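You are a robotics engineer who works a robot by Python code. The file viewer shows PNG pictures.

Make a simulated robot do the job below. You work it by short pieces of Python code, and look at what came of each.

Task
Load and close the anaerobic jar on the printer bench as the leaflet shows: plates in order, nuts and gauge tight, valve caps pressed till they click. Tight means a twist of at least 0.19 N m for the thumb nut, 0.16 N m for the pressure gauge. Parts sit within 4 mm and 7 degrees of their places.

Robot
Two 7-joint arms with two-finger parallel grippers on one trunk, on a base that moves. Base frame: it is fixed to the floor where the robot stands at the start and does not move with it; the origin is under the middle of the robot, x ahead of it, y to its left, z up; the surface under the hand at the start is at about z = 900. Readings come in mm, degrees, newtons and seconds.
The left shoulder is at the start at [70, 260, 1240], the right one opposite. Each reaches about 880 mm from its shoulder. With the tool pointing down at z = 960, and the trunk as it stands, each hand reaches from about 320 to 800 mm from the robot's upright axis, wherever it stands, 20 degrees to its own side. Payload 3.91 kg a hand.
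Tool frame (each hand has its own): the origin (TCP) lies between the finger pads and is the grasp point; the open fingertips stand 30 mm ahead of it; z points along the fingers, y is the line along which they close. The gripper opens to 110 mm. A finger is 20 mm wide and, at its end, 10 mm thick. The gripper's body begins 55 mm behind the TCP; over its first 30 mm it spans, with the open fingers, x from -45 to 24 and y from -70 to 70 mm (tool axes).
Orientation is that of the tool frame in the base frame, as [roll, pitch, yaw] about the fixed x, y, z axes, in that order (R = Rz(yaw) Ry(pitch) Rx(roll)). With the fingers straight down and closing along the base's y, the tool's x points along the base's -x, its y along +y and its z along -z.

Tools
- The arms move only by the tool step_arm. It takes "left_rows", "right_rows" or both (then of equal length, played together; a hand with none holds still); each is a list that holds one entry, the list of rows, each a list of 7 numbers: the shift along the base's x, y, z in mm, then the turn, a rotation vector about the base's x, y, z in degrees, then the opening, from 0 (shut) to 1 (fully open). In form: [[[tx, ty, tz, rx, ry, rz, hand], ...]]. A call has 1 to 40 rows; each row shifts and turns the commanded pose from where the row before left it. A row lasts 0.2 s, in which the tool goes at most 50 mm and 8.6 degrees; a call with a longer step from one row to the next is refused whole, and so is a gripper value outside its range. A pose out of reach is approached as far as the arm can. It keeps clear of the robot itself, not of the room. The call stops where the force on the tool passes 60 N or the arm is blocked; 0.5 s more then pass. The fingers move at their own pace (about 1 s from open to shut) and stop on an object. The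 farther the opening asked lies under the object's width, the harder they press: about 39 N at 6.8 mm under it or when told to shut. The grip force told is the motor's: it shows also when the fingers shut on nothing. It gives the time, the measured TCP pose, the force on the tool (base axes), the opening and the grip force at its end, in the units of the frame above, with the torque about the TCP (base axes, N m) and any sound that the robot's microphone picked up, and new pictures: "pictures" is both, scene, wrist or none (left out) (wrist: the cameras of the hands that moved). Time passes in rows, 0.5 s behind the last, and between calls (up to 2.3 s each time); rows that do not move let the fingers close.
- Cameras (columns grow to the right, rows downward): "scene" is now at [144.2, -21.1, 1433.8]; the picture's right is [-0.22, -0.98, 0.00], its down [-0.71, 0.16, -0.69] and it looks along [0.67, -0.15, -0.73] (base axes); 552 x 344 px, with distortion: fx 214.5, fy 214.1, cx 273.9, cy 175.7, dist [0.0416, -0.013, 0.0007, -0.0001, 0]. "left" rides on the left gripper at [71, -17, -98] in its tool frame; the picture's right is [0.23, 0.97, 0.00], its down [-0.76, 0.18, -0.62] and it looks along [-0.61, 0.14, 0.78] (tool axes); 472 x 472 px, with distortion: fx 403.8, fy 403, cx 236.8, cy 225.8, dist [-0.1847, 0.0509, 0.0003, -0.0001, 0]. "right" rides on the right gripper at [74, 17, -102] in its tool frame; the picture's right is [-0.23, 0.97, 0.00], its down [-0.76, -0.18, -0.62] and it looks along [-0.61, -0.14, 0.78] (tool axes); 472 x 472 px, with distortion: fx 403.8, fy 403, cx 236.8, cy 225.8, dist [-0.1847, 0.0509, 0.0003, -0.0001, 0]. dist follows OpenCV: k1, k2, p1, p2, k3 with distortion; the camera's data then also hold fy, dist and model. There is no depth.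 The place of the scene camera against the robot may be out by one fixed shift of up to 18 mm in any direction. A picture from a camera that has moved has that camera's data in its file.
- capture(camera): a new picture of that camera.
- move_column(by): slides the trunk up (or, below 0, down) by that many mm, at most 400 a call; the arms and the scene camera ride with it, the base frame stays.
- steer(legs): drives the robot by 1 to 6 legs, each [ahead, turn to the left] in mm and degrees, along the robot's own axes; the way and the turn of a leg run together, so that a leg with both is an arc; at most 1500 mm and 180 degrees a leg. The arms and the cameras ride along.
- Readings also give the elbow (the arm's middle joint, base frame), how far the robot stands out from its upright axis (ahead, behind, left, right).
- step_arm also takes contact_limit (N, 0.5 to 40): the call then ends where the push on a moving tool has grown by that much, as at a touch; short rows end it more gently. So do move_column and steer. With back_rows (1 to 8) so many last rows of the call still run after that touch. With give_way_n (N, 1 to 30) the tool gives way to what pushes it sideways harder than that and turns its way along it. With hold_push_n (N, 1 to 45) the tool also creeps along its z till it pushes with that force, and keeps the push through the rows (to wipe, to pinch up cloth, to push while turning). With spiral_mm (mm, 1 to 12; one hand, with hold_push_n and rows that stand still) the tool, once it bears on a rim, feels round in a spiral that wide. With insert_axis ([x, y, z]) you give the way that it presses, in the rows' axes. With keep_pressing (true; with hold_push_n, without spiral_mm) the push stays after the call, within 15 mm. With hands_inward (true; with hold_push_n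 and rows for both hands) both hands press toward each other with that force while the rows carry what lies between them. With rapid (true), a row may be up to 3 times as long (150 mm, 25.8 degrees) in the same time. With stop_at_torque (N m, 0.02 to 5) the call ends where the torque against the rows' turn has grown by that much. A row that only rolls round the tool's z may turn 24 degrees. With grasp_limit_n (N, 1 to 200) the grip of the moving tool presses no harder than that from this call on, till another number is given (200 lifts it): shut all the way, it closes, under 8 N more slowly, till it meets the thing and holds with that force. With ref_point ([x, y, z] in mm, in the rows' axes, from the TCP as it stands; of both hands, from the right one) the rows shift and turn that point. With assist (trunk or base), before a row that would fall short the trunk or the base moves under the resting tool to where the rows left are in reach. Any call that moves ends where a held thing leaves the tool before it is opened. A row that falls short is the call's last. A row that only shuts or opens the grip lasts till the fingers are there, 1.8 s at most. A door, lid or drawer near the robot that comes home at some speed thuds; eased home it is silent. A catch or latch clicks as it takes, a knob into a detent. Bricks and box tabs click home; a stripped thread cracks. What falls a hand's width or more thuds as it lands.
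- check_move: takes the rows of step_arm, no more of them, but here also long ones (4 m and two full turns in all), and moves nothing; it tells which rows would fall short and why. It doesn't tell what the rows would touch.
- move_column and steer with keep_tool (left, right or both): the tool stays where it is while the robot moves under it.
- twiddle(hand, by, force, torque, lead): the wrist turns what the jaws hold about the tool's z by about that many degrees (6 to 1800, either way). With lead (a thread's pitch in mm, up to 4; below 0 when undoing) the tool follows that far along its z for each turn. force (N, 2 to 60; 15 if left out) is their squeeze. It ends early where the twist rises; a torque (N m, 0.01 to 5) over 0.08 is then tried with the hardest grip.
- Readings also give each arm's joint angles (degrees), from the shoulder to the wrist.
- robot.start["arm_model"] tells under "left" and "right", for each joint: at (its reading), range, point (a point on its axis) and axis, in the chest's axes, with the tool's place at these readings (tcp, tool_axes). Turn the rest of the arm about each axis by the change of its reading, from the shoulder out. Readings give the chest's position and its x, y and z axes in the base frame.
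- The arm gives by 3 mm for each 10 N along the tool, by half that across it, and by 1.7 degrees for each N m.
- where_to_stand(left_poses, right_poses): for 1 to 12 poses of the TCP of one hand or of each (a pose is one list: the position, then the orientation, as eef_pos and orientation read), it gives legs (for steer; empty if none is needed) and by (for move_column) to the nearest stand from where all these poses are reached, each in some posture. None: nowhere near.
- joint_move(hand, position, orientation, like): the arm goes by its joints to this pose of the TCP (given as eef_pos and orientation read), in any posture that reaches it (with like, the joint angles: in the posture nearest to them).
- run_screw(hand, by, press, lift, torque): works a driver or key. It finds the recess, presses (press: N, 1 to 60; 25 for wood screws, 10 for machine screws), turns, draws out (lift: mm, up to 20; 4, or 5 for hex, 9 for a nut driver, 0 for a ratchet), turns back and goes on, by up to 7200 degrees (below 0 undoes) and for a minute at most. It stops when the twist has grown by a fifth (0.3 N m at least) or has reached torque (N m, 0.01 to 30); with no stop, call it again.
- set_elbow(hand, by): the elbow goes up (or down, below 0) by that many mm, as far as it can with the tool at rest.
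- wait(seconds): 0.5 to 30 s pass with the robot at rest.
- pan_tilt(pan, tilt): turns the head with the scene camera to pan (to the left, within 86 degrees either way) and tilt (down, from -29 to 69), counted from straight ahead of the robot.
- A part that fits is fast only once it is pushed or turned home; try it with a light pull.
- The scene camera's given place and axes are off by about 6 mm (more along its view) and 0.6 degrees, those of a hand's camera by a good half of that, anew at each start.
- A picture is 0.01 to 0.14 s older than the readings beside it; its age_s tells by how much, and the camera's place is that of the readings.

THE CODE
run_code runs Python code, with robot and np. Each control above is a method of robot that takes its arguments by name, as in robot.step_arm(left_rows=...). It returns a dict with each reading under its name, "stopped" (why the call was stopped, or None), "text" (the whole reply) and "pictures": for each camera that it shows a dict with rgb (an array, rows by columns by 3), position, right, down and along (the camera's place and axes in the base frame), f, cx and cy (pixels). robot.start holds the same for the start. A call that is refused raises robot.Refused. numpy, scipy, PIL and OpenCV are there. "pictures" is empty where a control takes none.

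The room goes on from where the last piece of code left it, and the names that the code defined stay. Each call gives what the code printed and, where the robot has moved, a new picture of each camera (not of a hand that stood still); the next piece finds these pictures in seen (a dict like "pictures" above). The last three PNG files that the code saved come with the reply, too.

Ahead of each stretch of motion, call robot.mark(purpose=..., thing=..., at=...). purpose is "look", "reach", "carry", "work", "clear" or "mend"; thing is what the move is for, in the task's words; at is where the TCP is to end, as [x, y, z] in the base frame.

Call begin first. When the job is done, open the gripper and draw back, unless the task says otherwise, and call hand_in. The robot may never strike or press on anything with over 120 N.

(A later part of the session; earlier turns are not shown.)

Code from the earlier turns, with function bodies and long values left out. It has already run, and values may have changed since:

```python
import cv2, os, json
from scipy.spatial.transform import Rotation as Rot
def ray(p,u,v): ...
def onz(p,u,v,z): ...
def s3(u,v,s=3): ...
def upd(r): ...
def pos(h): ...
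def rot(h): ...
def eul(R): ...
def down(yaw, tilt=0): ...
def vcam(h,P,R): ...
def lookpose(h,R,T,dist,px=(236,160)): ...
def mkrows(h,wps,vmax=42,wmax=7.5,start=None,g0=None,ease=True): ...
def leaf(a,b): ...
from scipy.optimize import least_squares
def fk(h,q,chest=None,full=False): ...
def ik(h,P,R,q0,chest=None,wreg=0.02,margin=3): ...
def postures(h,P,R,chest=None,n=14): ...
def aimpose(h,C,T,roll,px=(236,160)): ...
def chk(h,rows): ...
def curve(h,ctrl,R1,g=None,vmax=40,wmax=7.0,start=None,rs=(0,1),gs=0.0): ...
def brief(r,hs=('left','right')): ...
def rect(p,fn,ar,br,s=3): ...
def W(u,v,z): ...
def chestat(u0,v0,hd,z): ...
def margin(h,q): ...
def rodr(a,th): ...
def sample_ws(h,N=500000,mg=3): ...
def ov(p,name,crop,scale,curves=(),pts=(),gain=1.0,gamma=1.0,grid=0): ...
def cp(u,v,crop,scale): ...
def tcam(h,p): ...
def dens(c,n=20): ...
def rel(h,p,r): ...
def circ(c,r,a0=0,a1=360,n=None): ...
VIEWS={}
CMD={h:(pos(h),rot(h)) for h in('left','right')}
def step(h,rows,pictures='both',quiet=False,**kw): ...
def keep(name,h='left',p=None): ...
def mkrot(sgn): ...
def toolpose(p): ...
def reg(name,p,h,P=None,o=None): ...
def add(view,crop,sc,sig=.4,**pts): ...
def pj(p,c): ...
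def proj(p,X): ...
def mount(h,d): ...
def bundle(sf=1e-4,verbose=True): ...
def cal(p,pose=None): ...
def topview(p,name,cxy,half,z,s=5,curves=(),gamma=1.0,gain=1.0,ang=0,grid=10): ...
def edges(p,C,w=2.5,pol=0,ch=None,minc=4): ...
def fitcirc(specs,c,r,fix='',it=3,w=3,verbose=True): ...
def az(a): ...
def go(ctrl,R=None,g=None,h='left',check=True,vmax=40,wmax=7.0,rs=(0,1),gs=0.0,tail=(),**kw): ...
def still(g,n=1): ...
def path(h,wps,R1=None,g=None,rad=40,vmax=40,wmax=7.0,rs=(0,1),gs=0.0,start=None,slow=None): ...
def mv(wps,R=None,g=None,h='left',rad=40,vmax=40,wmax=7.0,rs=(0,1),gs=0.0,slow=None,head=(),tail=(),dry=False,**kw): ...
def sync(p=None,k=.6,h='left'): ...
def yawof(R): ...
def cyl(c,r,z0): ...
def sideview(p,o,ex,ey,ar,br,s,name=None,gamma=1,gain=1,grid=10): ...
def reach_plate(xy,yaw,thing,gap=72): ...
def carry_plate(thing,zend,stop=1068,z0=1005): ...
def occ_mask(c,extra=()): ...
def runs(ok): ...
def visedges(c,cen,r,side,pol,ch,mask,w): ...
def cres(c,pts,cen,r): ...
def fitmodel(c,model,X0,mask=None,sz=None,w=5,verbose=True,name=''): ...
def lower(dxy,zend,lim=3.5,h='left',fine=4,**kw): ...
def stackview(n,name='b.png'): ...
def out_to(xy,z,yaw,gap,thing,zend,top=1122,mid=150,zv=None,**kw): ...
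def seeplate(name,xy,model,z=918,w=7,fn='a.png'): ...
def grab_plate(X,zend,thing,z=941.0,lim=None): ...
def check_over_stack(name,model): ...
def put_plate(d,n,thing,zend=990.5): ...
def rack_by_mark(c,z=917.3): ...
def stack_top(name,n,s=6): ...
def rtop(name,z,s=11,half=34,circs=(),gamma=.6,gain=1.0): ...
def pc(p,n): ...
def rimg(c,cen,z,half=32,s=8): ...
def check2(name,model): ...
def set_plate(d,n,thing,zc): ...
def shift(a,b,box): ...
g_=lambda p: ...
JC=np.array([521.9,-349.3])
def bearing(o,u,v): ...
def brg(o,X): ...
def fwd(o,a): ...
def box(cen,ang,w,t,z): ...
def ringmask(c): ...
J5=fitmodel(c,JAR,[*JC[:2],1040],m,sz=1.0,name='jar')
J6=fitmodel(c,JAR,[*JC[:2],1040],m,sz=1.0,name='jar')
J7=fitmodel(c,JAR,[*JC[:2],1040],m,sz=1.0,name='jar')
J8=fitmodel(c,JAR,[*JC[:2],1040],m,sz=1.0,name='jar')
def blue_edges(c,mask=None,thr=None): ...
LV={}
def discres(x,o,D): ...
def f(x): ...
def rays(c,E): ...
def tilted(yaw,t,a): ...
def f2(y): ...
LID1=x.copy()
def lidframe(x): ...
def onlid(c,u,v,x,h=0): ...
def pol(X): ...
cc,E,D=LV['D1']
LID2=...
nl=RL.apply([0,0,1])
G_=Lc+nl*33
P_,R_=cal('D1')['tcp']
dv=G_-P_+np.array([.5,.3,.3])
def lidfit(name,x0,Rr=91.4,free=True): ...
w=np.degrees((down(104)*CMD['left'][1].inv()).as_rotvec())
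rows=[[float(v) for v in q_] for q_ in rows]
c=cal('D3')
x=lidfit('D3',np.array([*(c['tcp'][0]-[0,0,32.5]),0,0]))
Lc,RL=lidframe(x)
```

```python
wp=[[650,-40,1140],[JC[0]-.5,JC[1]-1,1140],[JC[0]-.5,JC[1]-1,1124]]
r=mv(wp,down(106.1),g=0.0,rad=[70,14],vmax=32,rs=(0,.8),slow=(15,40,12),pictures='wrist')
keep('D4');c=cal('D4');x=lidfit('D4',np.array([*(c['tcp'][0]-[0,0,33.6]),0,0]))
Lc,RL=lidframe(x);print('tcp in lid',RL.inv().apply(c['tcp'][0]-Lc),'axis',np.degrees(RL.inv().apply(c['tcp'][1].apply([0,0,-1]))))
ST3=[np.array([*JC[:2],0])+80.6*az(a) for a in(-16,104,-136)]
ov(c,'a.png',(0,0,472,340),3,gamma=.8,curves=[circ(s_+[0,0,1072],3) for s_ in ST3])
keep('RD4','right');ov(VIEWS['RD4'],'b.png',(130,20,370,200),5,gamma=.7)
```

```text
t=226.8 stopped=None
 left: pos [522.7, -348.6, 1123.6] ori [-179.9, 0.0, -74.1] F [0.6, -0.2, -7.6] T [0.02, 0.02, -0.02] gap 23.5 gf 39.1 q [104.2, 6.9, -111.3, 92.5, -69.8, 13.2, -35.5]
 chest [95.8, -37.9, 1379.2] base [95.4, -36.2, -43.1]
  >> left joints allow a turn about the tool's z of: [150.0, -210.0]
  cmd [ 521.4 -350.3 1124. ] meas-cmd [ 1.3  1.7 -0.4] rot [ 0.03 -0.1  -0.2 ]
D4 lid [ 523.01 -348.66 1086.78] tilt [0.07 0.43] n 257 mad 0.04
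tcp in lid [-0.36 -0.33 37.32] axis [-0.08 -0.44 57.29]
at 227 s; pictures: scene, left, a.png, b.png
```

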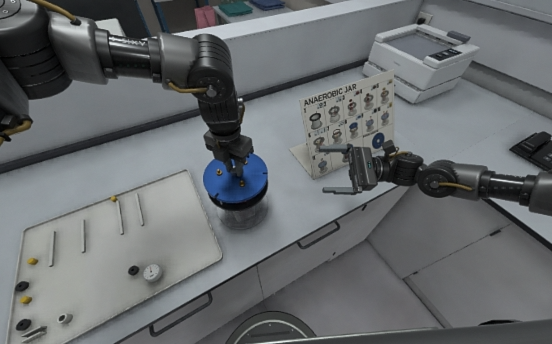

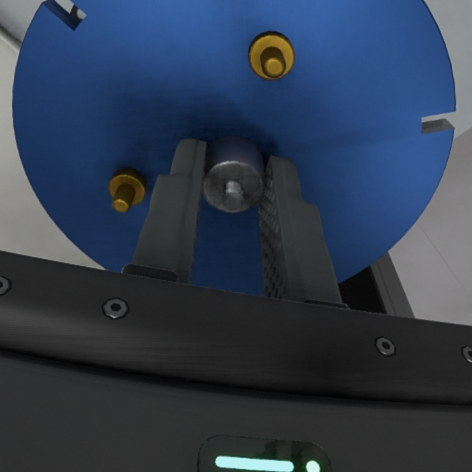

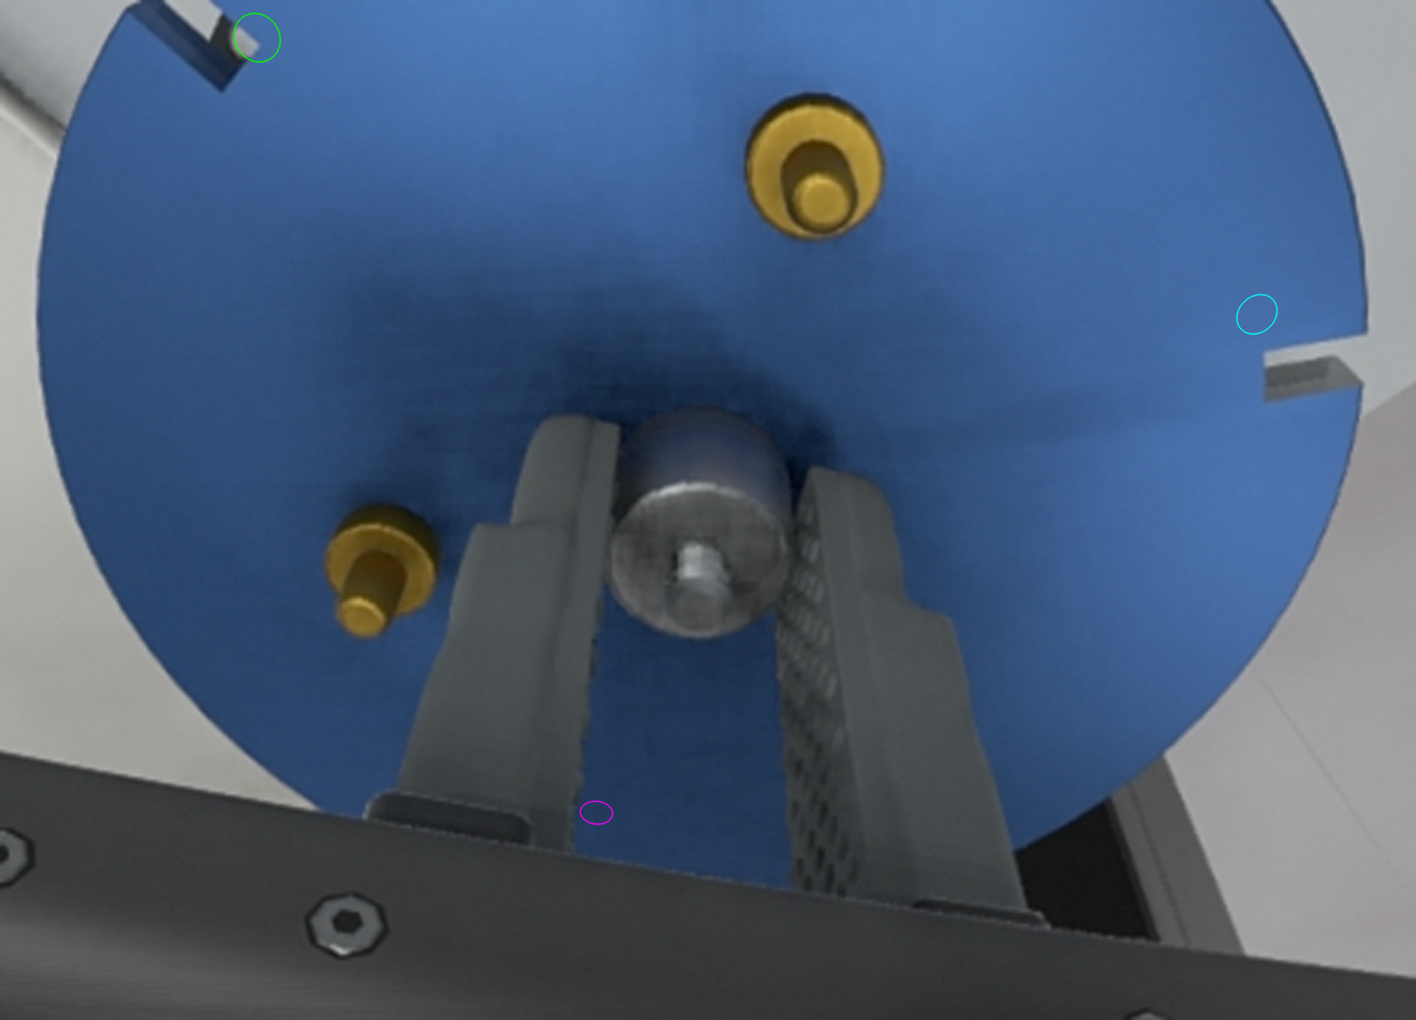

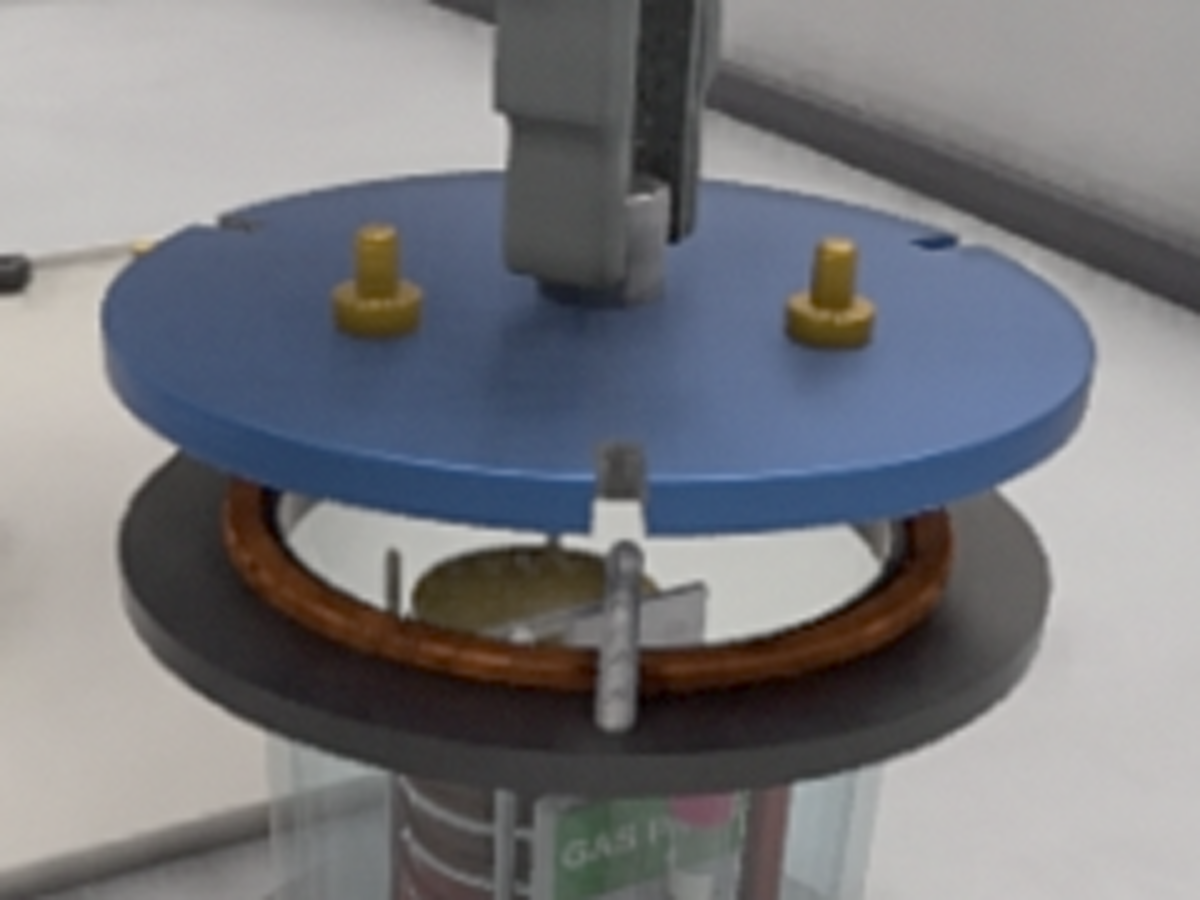

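```python
def blob(c,X,rad=12,thr=.55):
    u,v=proj(c,X)[0];im=np.asarray(c['rgb']).astype(float).mean(2);x0,y0=int(max(u-rad,0)),int(max(v-rad,0));w=im[y0:int(v+rad+1),x0:int(u+rad+1)]
    w2=cv2.resize(w,None,fx=6,fy=6,interpolation=cv2.INTER_CUBIC);hi=np.percentile(w2,97);m=(w2>hi-22).astype(np.uint8);m=cv2.morphologyEx(m,cv2.MORPH_OPEN,np.ones((9,9),np.uint8))
    n,lab,st,cen=cv2.connectedComponentsWithStats(m);k=1+np.argmax(st[1:,4]);return (cen[k]+.5)/6-.5+[x0,y0],2*np.sqrt(st[k,4]/np.pi)/6
for n,J in(('G5',J5),('G6',J6),('G7',J7),('G8',J8)):
    cc=cal(n);uv,dd=blob(cc,J+80.6*az(-16)+[0,0,32]);print(n,uv,round(dd,1),[pol(onz(cc,*uv,J[2]+h)-J) for h in(31,32,33)])
c=cal('D4');x4=x.copy()
ov(c,'a.png',(35,0,105,45),16,gamma=.7,grid=10,curves=[circ(ST3[0]+[0,0,1072],2.2),circ([*JC[:2],1040],91.4)])
ov(c,'b.png',(410,100,470,145),16,gamma=.7,grid=10)
ov(VIEWS['RD4'],'c.png',(235,100,275,172),14,gamma=.7,grid=10)
```

```text
G5 [376.54  10.76] 12.4 [(80.44, -15.99), (80.67, -15.8), (80.91, -15.6)]
G6 [385.25  22.91] 13.5 [(80.68, -15.95), (80.95, -15.74), (81.22, -15.53)]
G7 [389.81  28.05] 14.0 [(80.61, -15.97), (80.88, -15.77), (81.15, -15.57)]
G8 [376.82  21.28] 12.7 [(80.67, -15.96), (80.91, -15.78), (81.16, -15.6)]
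at 227 s; pictures: a.png, b.png, c.png
```

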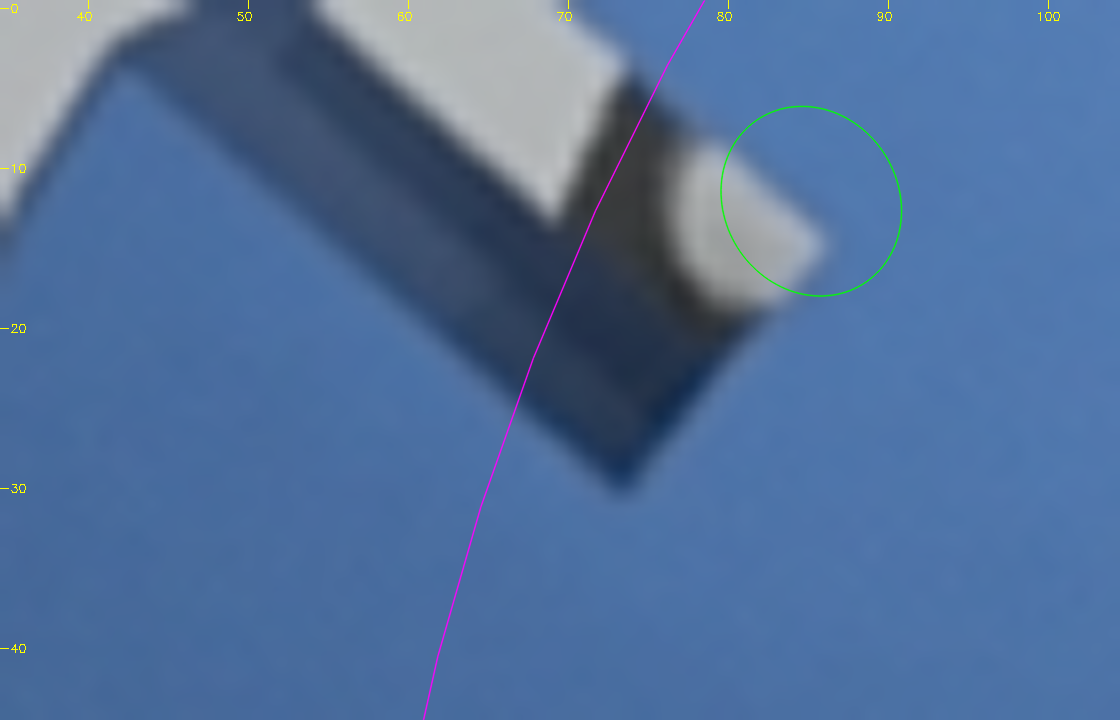

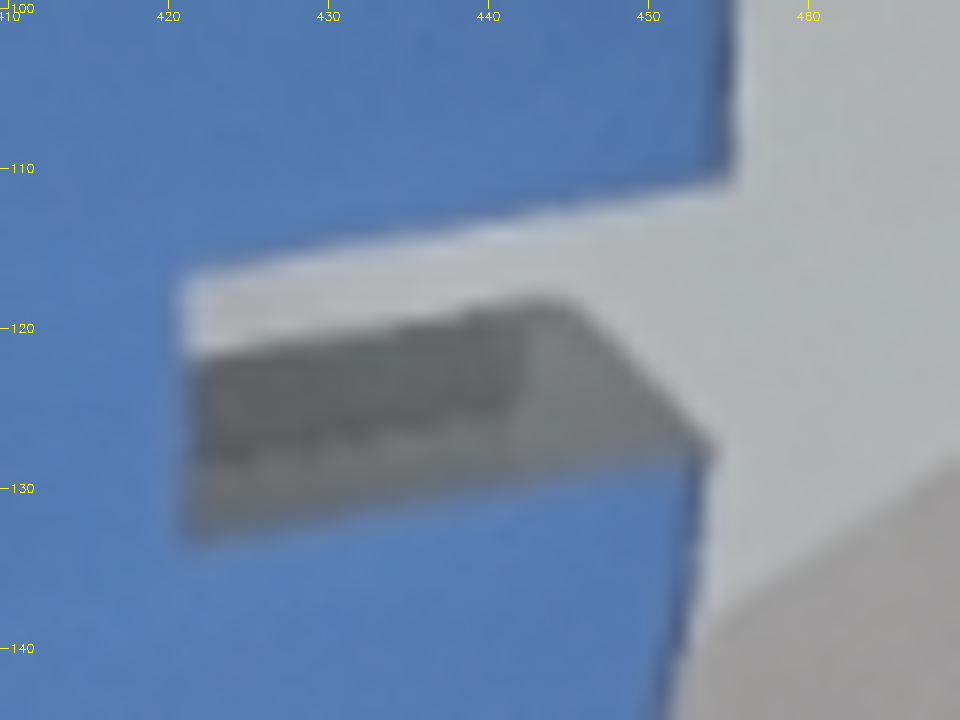

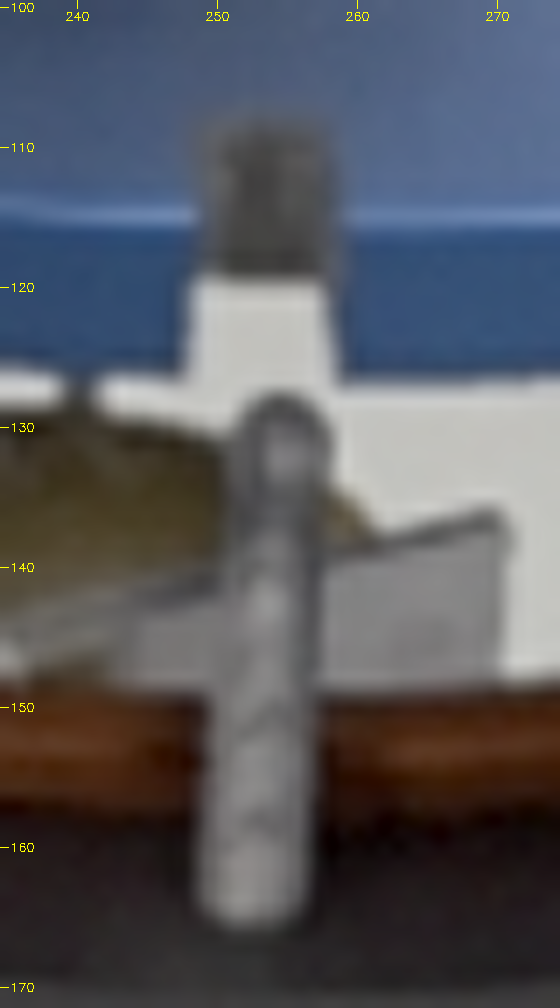

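```python
c=cal('D4');Lc,RL=lidframe(x4)
nF=[onlid(c,*w,x4) for w in[(86.2,14.8),(73.4,30.3),(42.0,3.2)]];nN=[onlid(c,*w,x4) for w in[(420.7,116.4),(420.8,133.6),(455.5,110.9),(454.1,127.2)]]
print([pol(v) for v in nF],[pol(v) for v in nN])
aF=pol((nF[0]+nF[1])/2)[1];aN=pol((nN[0]+nN[1])/2)[1];print('notch az',aF,aN+120)
for z in(1071,1072,1073):
    S=onz(c,82.5,13.3,z);print(z,'stud F',S,'rel lid',pol(S-Lc),'=> jar',S-80.8*az(-15.8))
print('flange edge',[pol(onz(c,*w,1040)-[522.4,-349.3,0]) for w in[(73.8,4.2),(69.2,13.5)]])
# right camera: fit its offset on the flange silhouette and studs, then the lid
cr=dict(VIEWS['RD4']);print(cr['position'])
E=blue_edges(cr);print(len(E))
g8=VIEWS['RG8'];print(shift(g8,cr,(0,0,120,200)) if False else '')
ov(cr,'a.png',(140,60,200,160),10,gamma=.7,grid=10,pts=[e for e in E])
ov(cr,'b.png',(310,60,370,160),10,gamma=.7,grid=10,pts=[e for e in E])
```

```text
[(76.92, -20.29), (77.14, -14.72), (90.96, -15.11)] [(76.95, -134.65), (77.17, -140.38), (91.43, -135.22), (91.34, -139.75)]
notch az -17.5 -17.52000000000001
1071 stud F [ 600.43 -370.33 1071.  ] rel lid (80.4, -15.64) => jar [ 522.69 -348.33 1071.  ]
1072 stud F [ 600.19 -370.64 1072.  ] rel lid (80.25, -15.9) => jar [ 522.44 -348.64 1072.  ]
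1073 stud F [ 599.94 -370.95 1073.  ] rel lid (80.1, -16.16) => jar [ 522.19 -348.95 1073.  ]
flange edge [(91.72, -8.5), (91.78, -5.43)]
[ 237.9 -586.3 1199.1]
174
at 227 s; pictures: a.png, b.png
```

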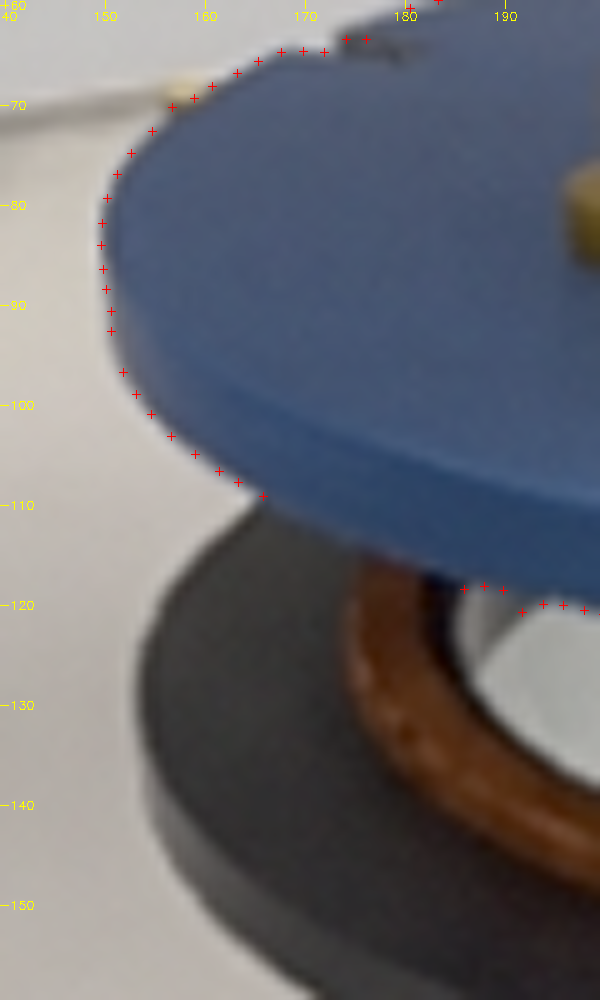

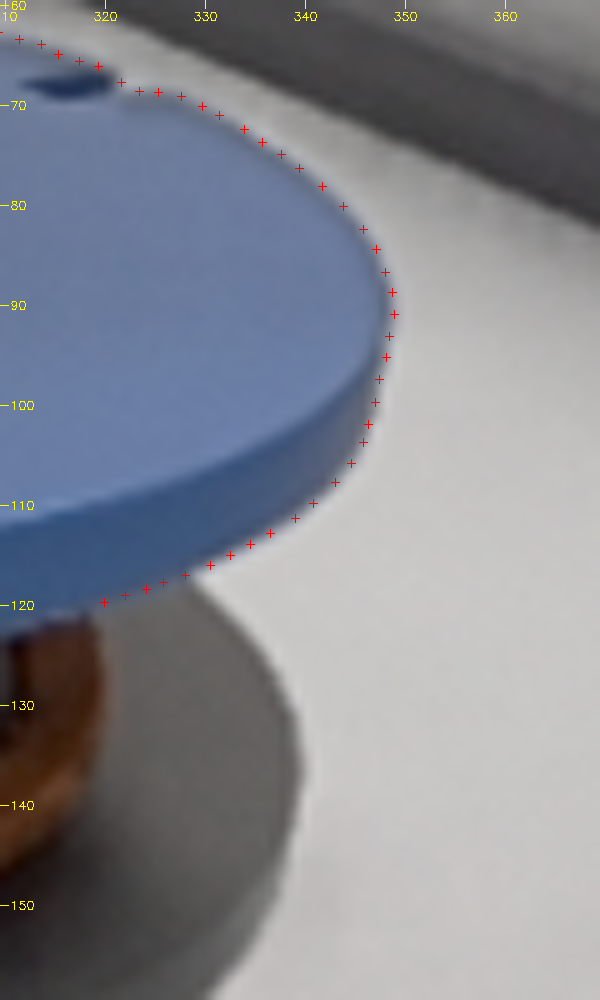

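```python
rows=[[-0.5,-0.3,0,0,0,1.6,0],[0,0,-0.5,0,0,0,0],[0,0,-2,0,0,0,0],[0,0,-2.5,0,0,0,0],[0,0,-2.5,0,0,0,0]]+[[0,0,-4.5,0,0,0,0]]*4+[[0,0,-2.5,0,0,0,0]]*4
z0=pos('left')[2]
r=step('left',rows,contact_limit=4.5,pictures='wrist')
print('down by',z0-pos('left')[2])
keep('D5',p=r['pictures']['left']);c=cal('D5');x5=lidfit('D5',np.array([*(c['tcp'][0]-[0,0,38]),0,0]))
ov(c,'a.png',(0,0,472,340),3,gamma=.8)
keep('RD5','right');ov(VIEWS['RD5'],'b.png',(130,20,370,200),5,gamma=.7)
```

```text
t=230.2 stopped=stopped in row 13 (left hand): the force on the tool changed by as much as was asked; the commanded pose now lies on the row's line, as far along as the tool got
 left: pos [520.0, -350.2, 1092.8] ori [179.9, 0.3, -72.6] F [0.0, 0.5, -8.3] T [-0.01, -0.01, -0.03] gap 23.5 gf 38.7 q [100.6, 6.2, -112.6, 90.9, -68.5, 10.5, -34.8]
 chest [95.7, -38.0, 1379.2] base [95.4, -36.2, -43.1]
  >> left joints allow a turn about the tool's z of: [150.0, -210.0]
  >> stopped in row 13 (left hand): the force on the tool changed by as much as was asked; the commanded pose now lies on the row's line, as far along as the tool got
  cmd [ 520.9 -350.6 1088.5] meas-cmd [-0.9  0.4  4.3] rot [ 0.26  0.19 -0.3 ]
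down by 30.799999999999955
D5 lid [ 520.79 -350.06 1055.37] tilt [ 0.23 -0.1 ] n 252 mad 0.03
at 230 s; pictures: scene, left, a.png, b.png
```

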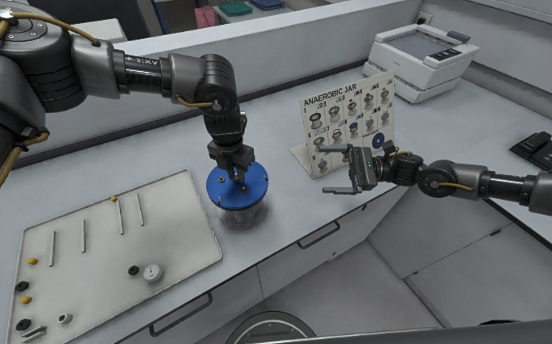

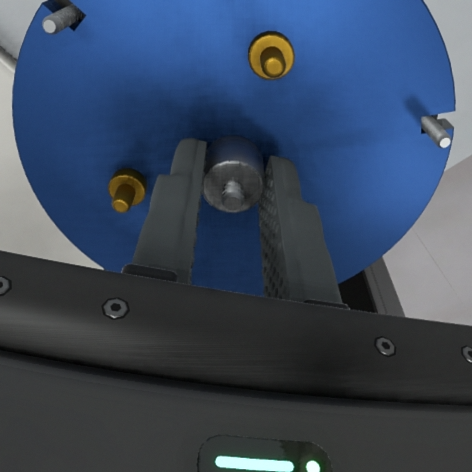

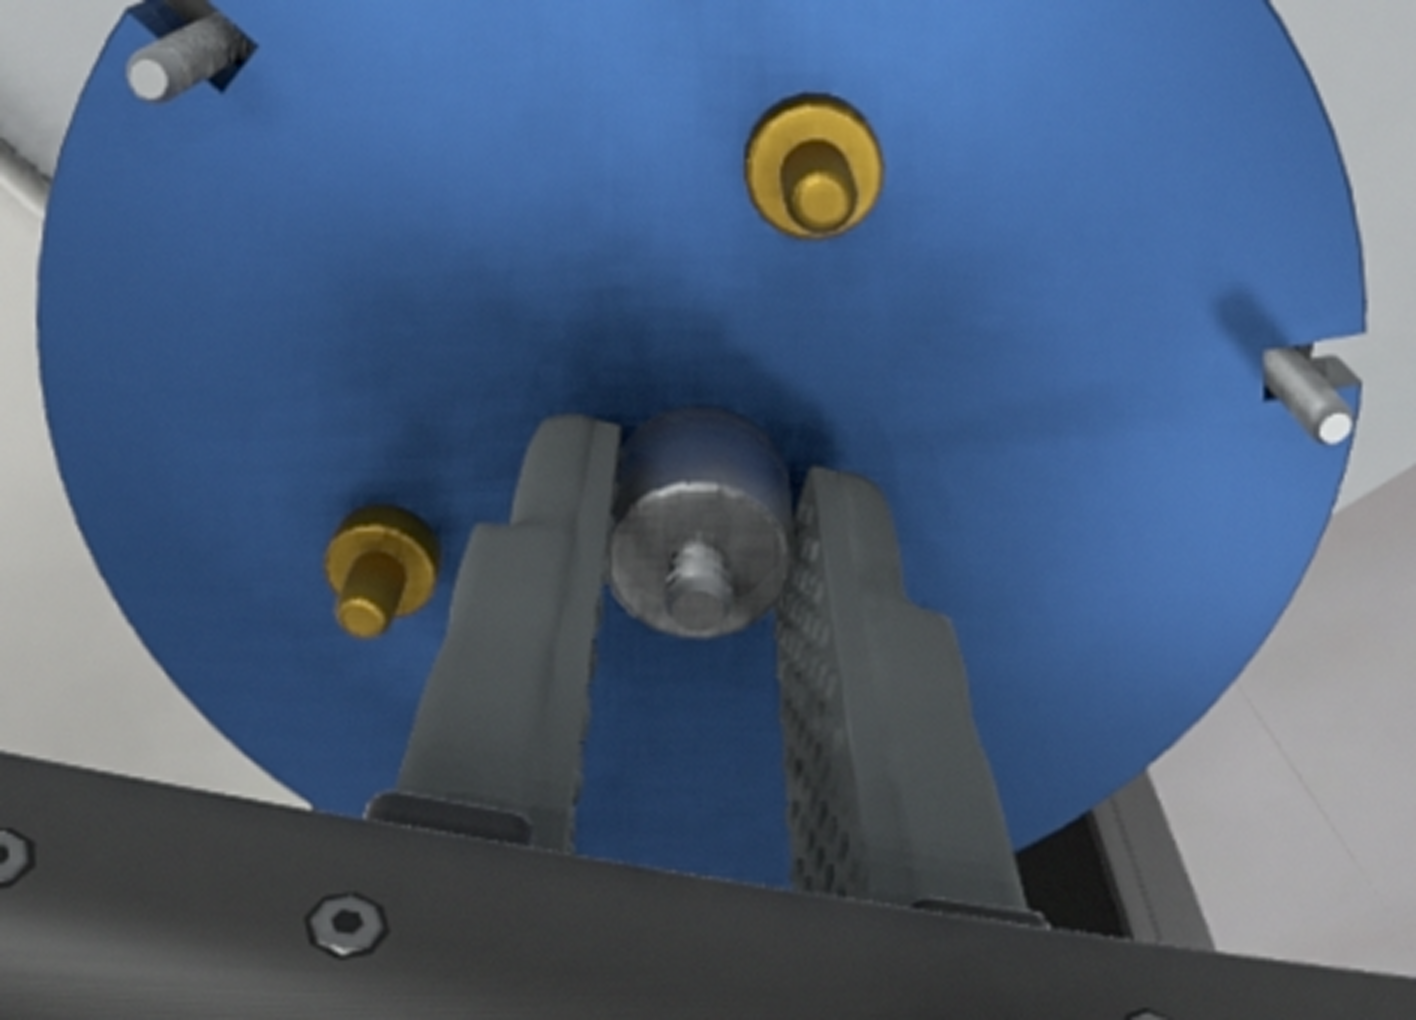

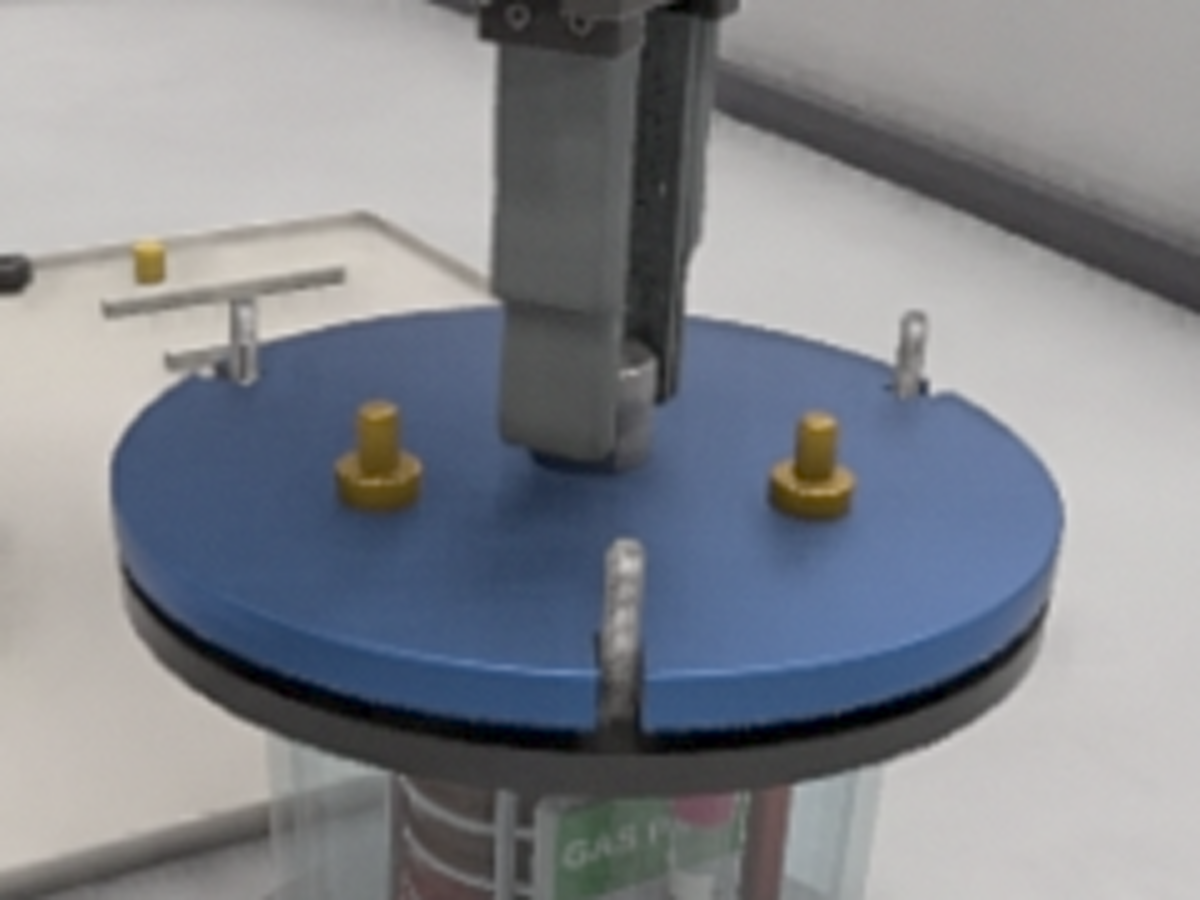

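```python
CMD['left']=(np.array([*CMD['left'][0][:2],1092.6]),CMD['left'][1])
rows=[[0.4,0.2,-1.6,0,0,0,0],[0,0,-0.6,0,0,0,0]]
r=step('left',rows,pictures=None)
robot.mark(purpose='clear',thing='jar lid',at=[521.,-350.,1125.])
rows=[[0,0,0,0,0,0,38/110]]*2+[[0,0,8,0,0,0,38/110],[0,0,26,0,0,0,38/110]]
r=step('left',rows,pictures='wrist')
keep('D6');c=cal('D6');x6=lidfit('D6',np.array([521.5,-349.5,1054.3,0,0]))
ov(c,'a.png',(0,0,472,340),3,gamma=.8)
keep('RD6','right');ov(VIEWS['RD6'],'b.png',(130,20,370,200),5,gamma=.7)
```

```text
t=230.6 stopped=None
 left: pos [520.1, -350.2, 1092.6] ori [-180.0, 0.1, -72.6] F [1.4, -2.8, -3.2] T [0.07, 0.04, 0.0] gap 23.4 gf 39.0 q [100.6, 6.3, -112.6, 91.0, -68.4, 10.1, -34.8]
 chest [95.3, -37.7, 1379.3] base [95.4, -36.1, -43.1]
  >> left joints allow a turn about the tool's z of: [150.0, -210.0]
  cmd [ 521.3 -350.4 1090.4] meas-cmd [-1.2  0.2  2.2] rot [ 0.1   0.03 -0.3 ]
t=232.7 stopped=None
 left: pos [521.5, -349.6, 1123.5] ori [-180.0, 0.0, -72.6] F [0.5, -0.4, 0.7] T [-0.03, 0.02, 0.0] gap 38.0 gf 0.0 q [103.7, 6.8, -110.6, 92.1, -70.6, 12.9, -34.3]
 chest [95.3, -37.5, 1379.2] base [95.4, -36.1, -43.1]
  >> left joints allow a turn about the tool's z of: [150.0, -210.0]
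  cmd [ 521.3 -350.4 1124.4] meas-cmd [ 0.2  0.8 -0.9] rot [ 0.  -0.  -0.3]
D6 lid [ 522.44 -350.38 1054.14] tilt [0.02 0.13] n 252 mad 0.03
at 233 s; pictures: scene, left, a.png, b.png
```

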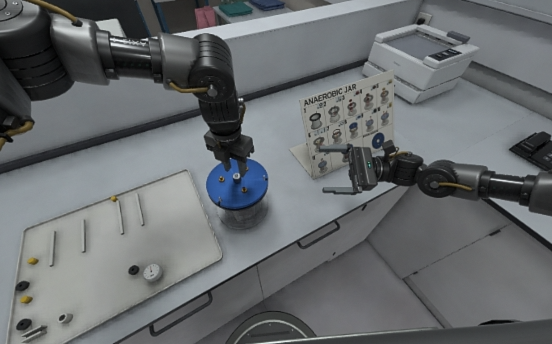

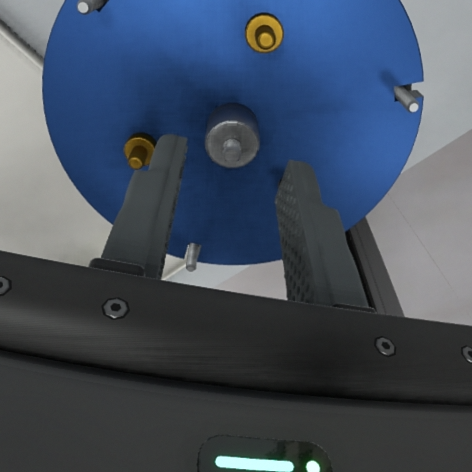

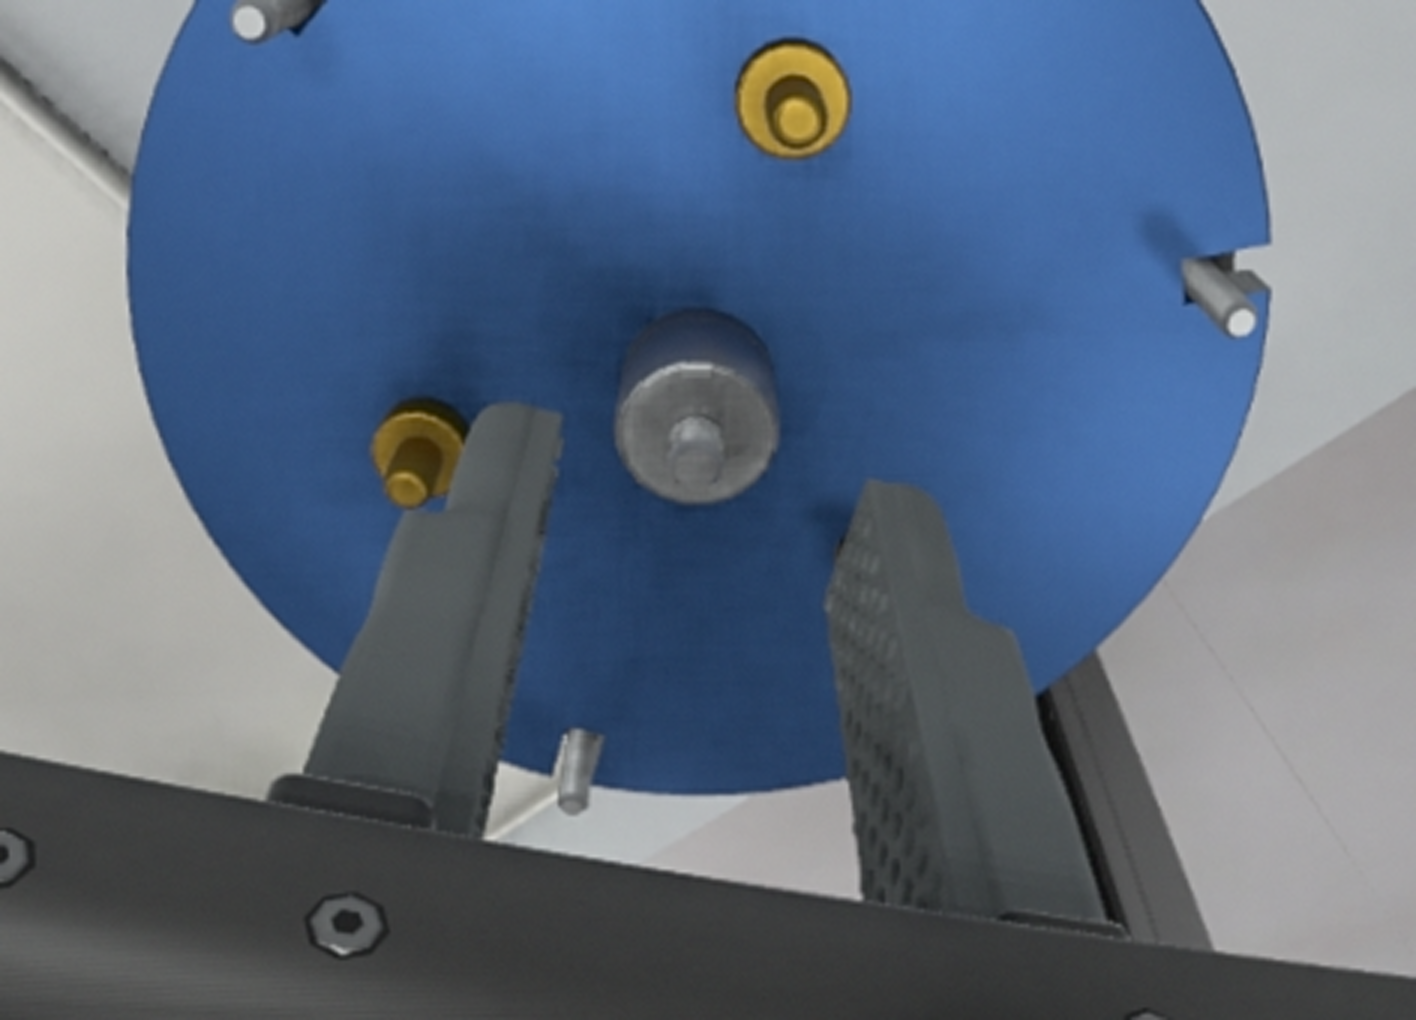

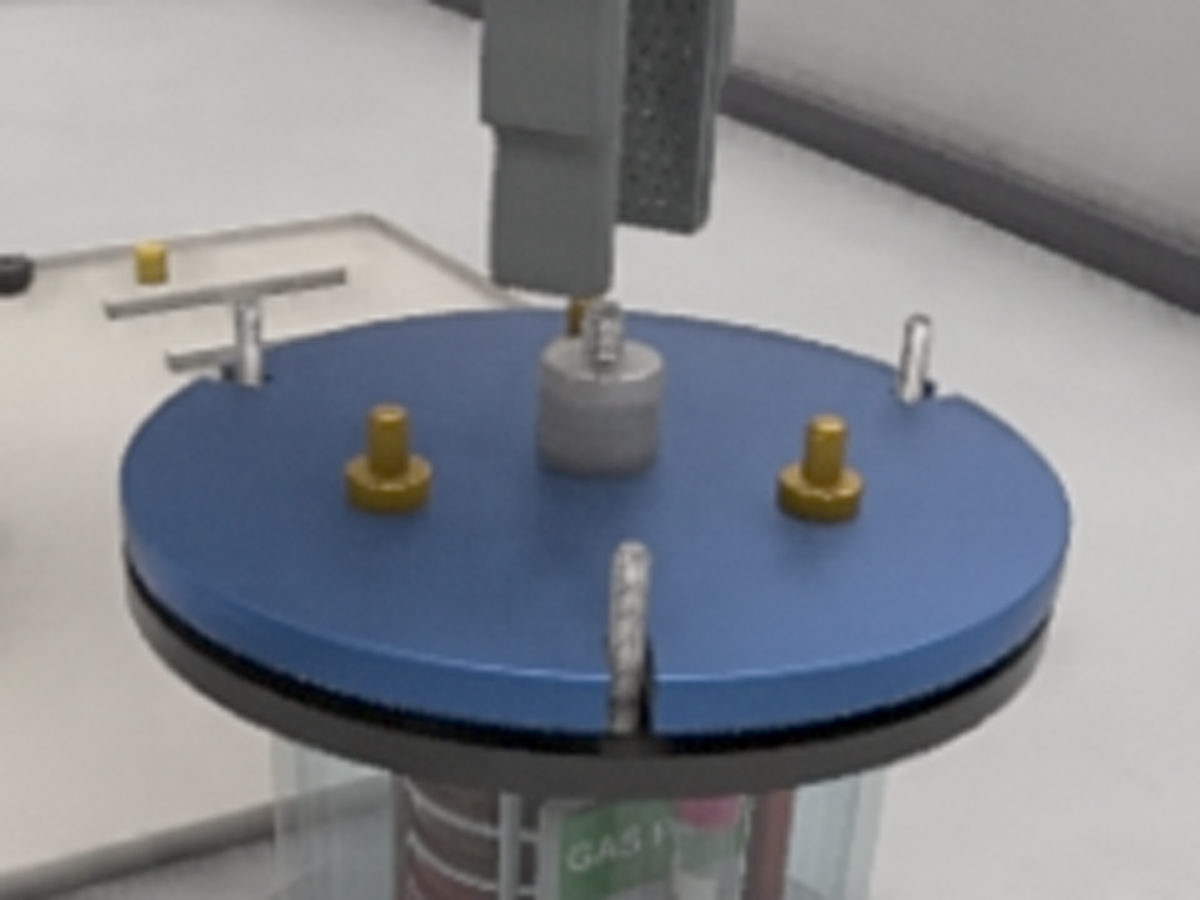

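```python
c=cal('D6');L6c=x6[:3].copy()
uvF,_=blob(c,onz(c,83,7,1072),9);uvN,_=blob(c,onz(c,413.5,107,1072),9);print(uvF,uvN)
uvL=(190.6,268.2)
for h in(17,18,19):
    S=[onlid(c,*w,x6,h) for w in(uvF,uvN,uvL)];cen=np.mean(S,0)
    print(h,'centre',cen[:2],[pol(s_-cen) for s_ in S])
# valves: base top circles & tips
for nm,n,x_,pts_ in(('D6','D6',x6,dict(a=[(264.0,33.3),(265.9,39.0)],b=[(139.8,152.5),(135.2,162.6)])),('D4','D4',x4,dict(a=[(271.6,56.5),(273.3,66.3)],b=[(127.3,189.6),(120.8,205.5)]))):
    cc=cal(n)
    for k,(b_,t_) in pts_.items(): print(nm,k,'base',[pol(onlid(cc,*b_,x_,h)) for h in(5,6,7)],'tip',[pol(onlid(cc,*t_,x_,h)) for h in(18,19,20,21)])
ov(cal('L16'),'a.png',(340,195,410,275),12,gamma=.5,grid=10)
ov(cal('S2'),'b.png',(160,0,240,80),12,gamma=.5,grid=10)
ov(cal('D1'),'c.png',(30,185,100,245),12,gamma=.5,grid=10)
```

```text
[82.57  6.95] [413.45 107.16]
17 centre [0.21 0.56] [(80.72, -15.93), (80.72, -135.92), (80.73, 104.07)]
18 centre [0.45 0.11] [(80.21, -15.93), (80.22, -135.92), (80.23, 104.07)]
19 centre [ 0.7  -0.33] [(79.71, -15.93), (79.71, -135.92), (79.72, 104.07)]
D6 a base [(45.98, -76.03), (46.16, -75.88), (46.35, -75.73)] tip [(46.54, -75.78), (46.73, -75.62), (46.93, -75.46), (47.12, -75.3)]
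D6 b base [(46.26, 44.92), (45.87, 44.35), (45.48, 43.78)] tip [(45.16, 42.95), (44.76, 42.32), (44.36, 41.68), (43.96, 41.03)]
D4 a base [(45.85, -77.8), (46.08, -77.6), (46.32, -77.41)] tip [(46.14, -77.18), (46.4, -76.97), (46.66, -76.77), (46.93, -76.57)]
D4 b base [(45.72, 42.88), (45.24, 42.17), (44.76, 41.43)] tip [(44.98, 41.59), (44.47, 40.77), (43.97, 39.94), (43.48, 39.1)]
at 233 s; pictures: a.png, b.png, c.png
```

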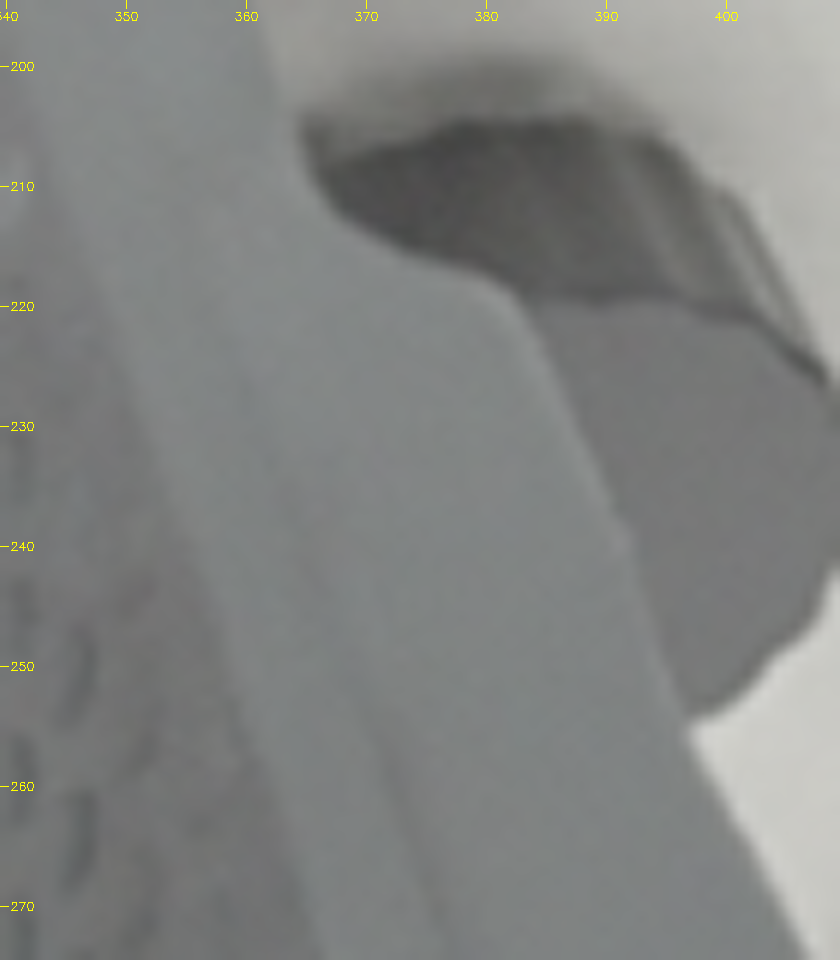

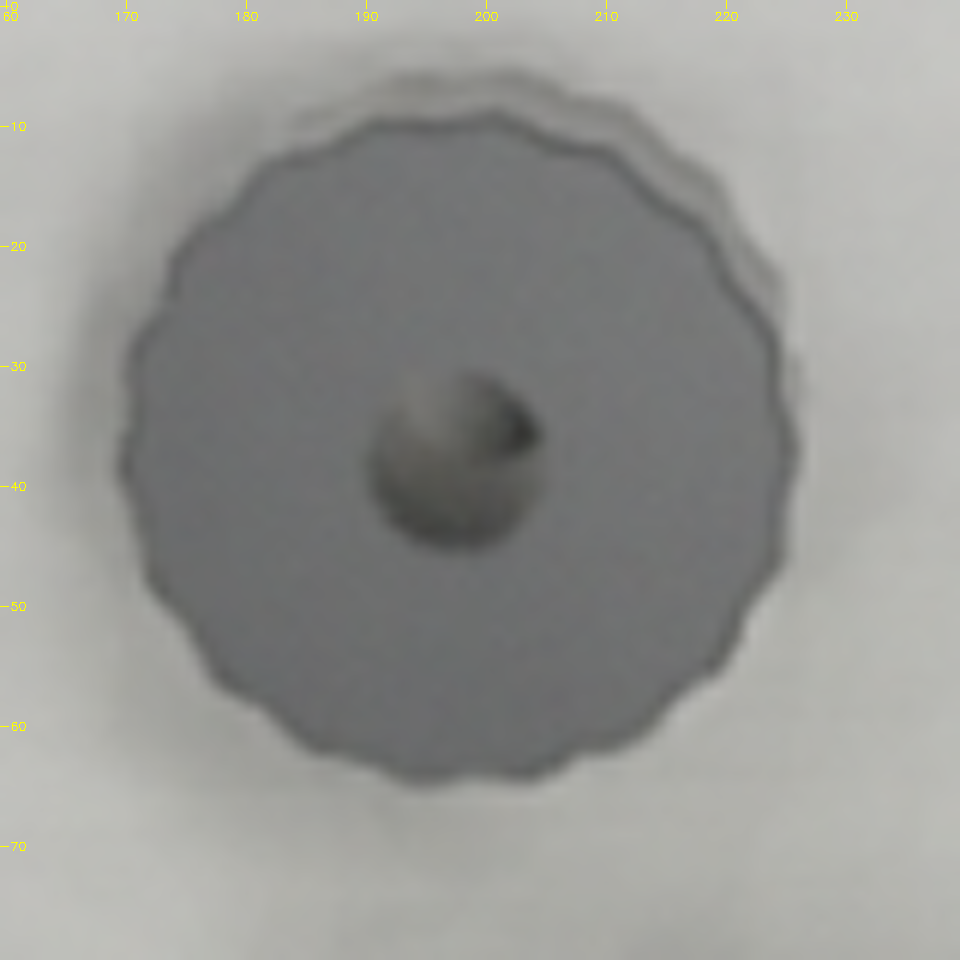

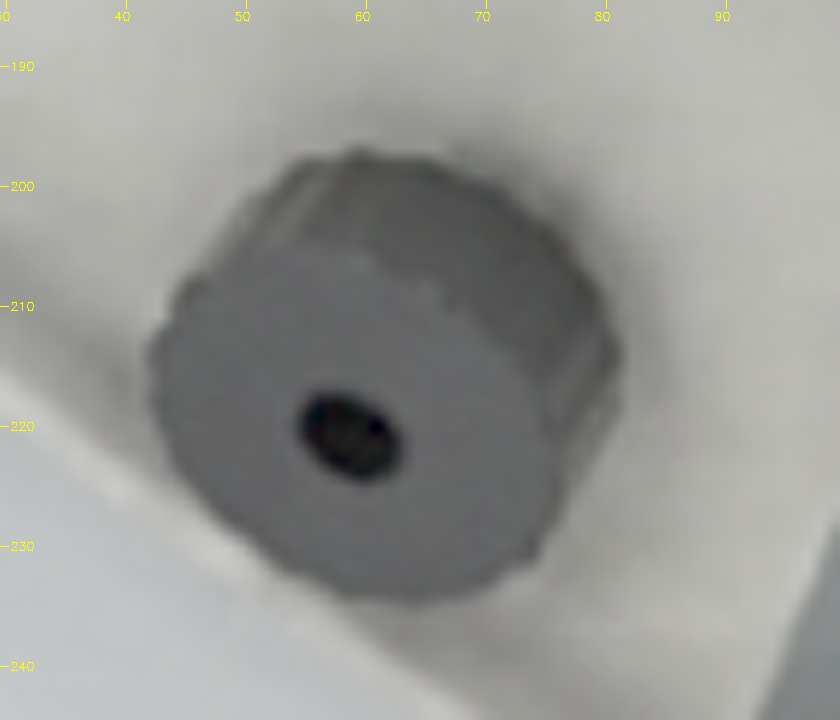

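```python
STUD={k:np.array([0.3,0.4,17.4])+80.5*az(a) for k,a in dict(F=-15.93,L=104.07,N=-135.93).items()}
VALVE={k:46*az(a) for k,a in dict(a=-75.9,b=44.1,c=164.1).items()}
LIDC=np.array([522.2,-349.9,1054.2])
NA=np.array([591.3,3.7,918.5])
robot.mark(purpose='reach',thing='thumb nut',at=[591.3,3.7,936.])
p0=CMD['left'][0]
wp=[[545,-235,1128],[NA[0]-1,NA[1]-1,1010],[NA[0]-1,NA[1]-1,962]]
r=mv(wp,down(185),g=38/110,rad=[60,45],rs=(0,.9),slow=(10,20,14),pictures='wrist')
keep('N1');c=cal('N1')
ov(c,'a.png',(150,70,330,230),6,gamma=.6,curves=[circ(NA,12),circ(NA-[0,0,14],12),circ(NA,3.2)],grid=10)
```

```text
t=236.5 stopped=None
 left: pos [590.5, 3.3, 961.5] ori [179.9, 0.0, 4.8] F [0.1, -0.4, 0.3] T [0.0, 0.02, -0.01] gap 38.0 gf 0.1 q [84.0, 58.8, -122.5, 127.1, -60.1, -24.5, 20.6]
 chest [95.5, -37.1, 1380.4] base [95.4, -36.1, -43.1]
  >> left joints allow a turn about the tool's z of: [190.0, -150.0]
  cmd [590.3   2.7 962. ] meas-cmd [ 0.2  0.6 -0.5] rot [-0.1  -0.01 -0.2 ]
at 237 s; pictures: scene, left, a.png
```

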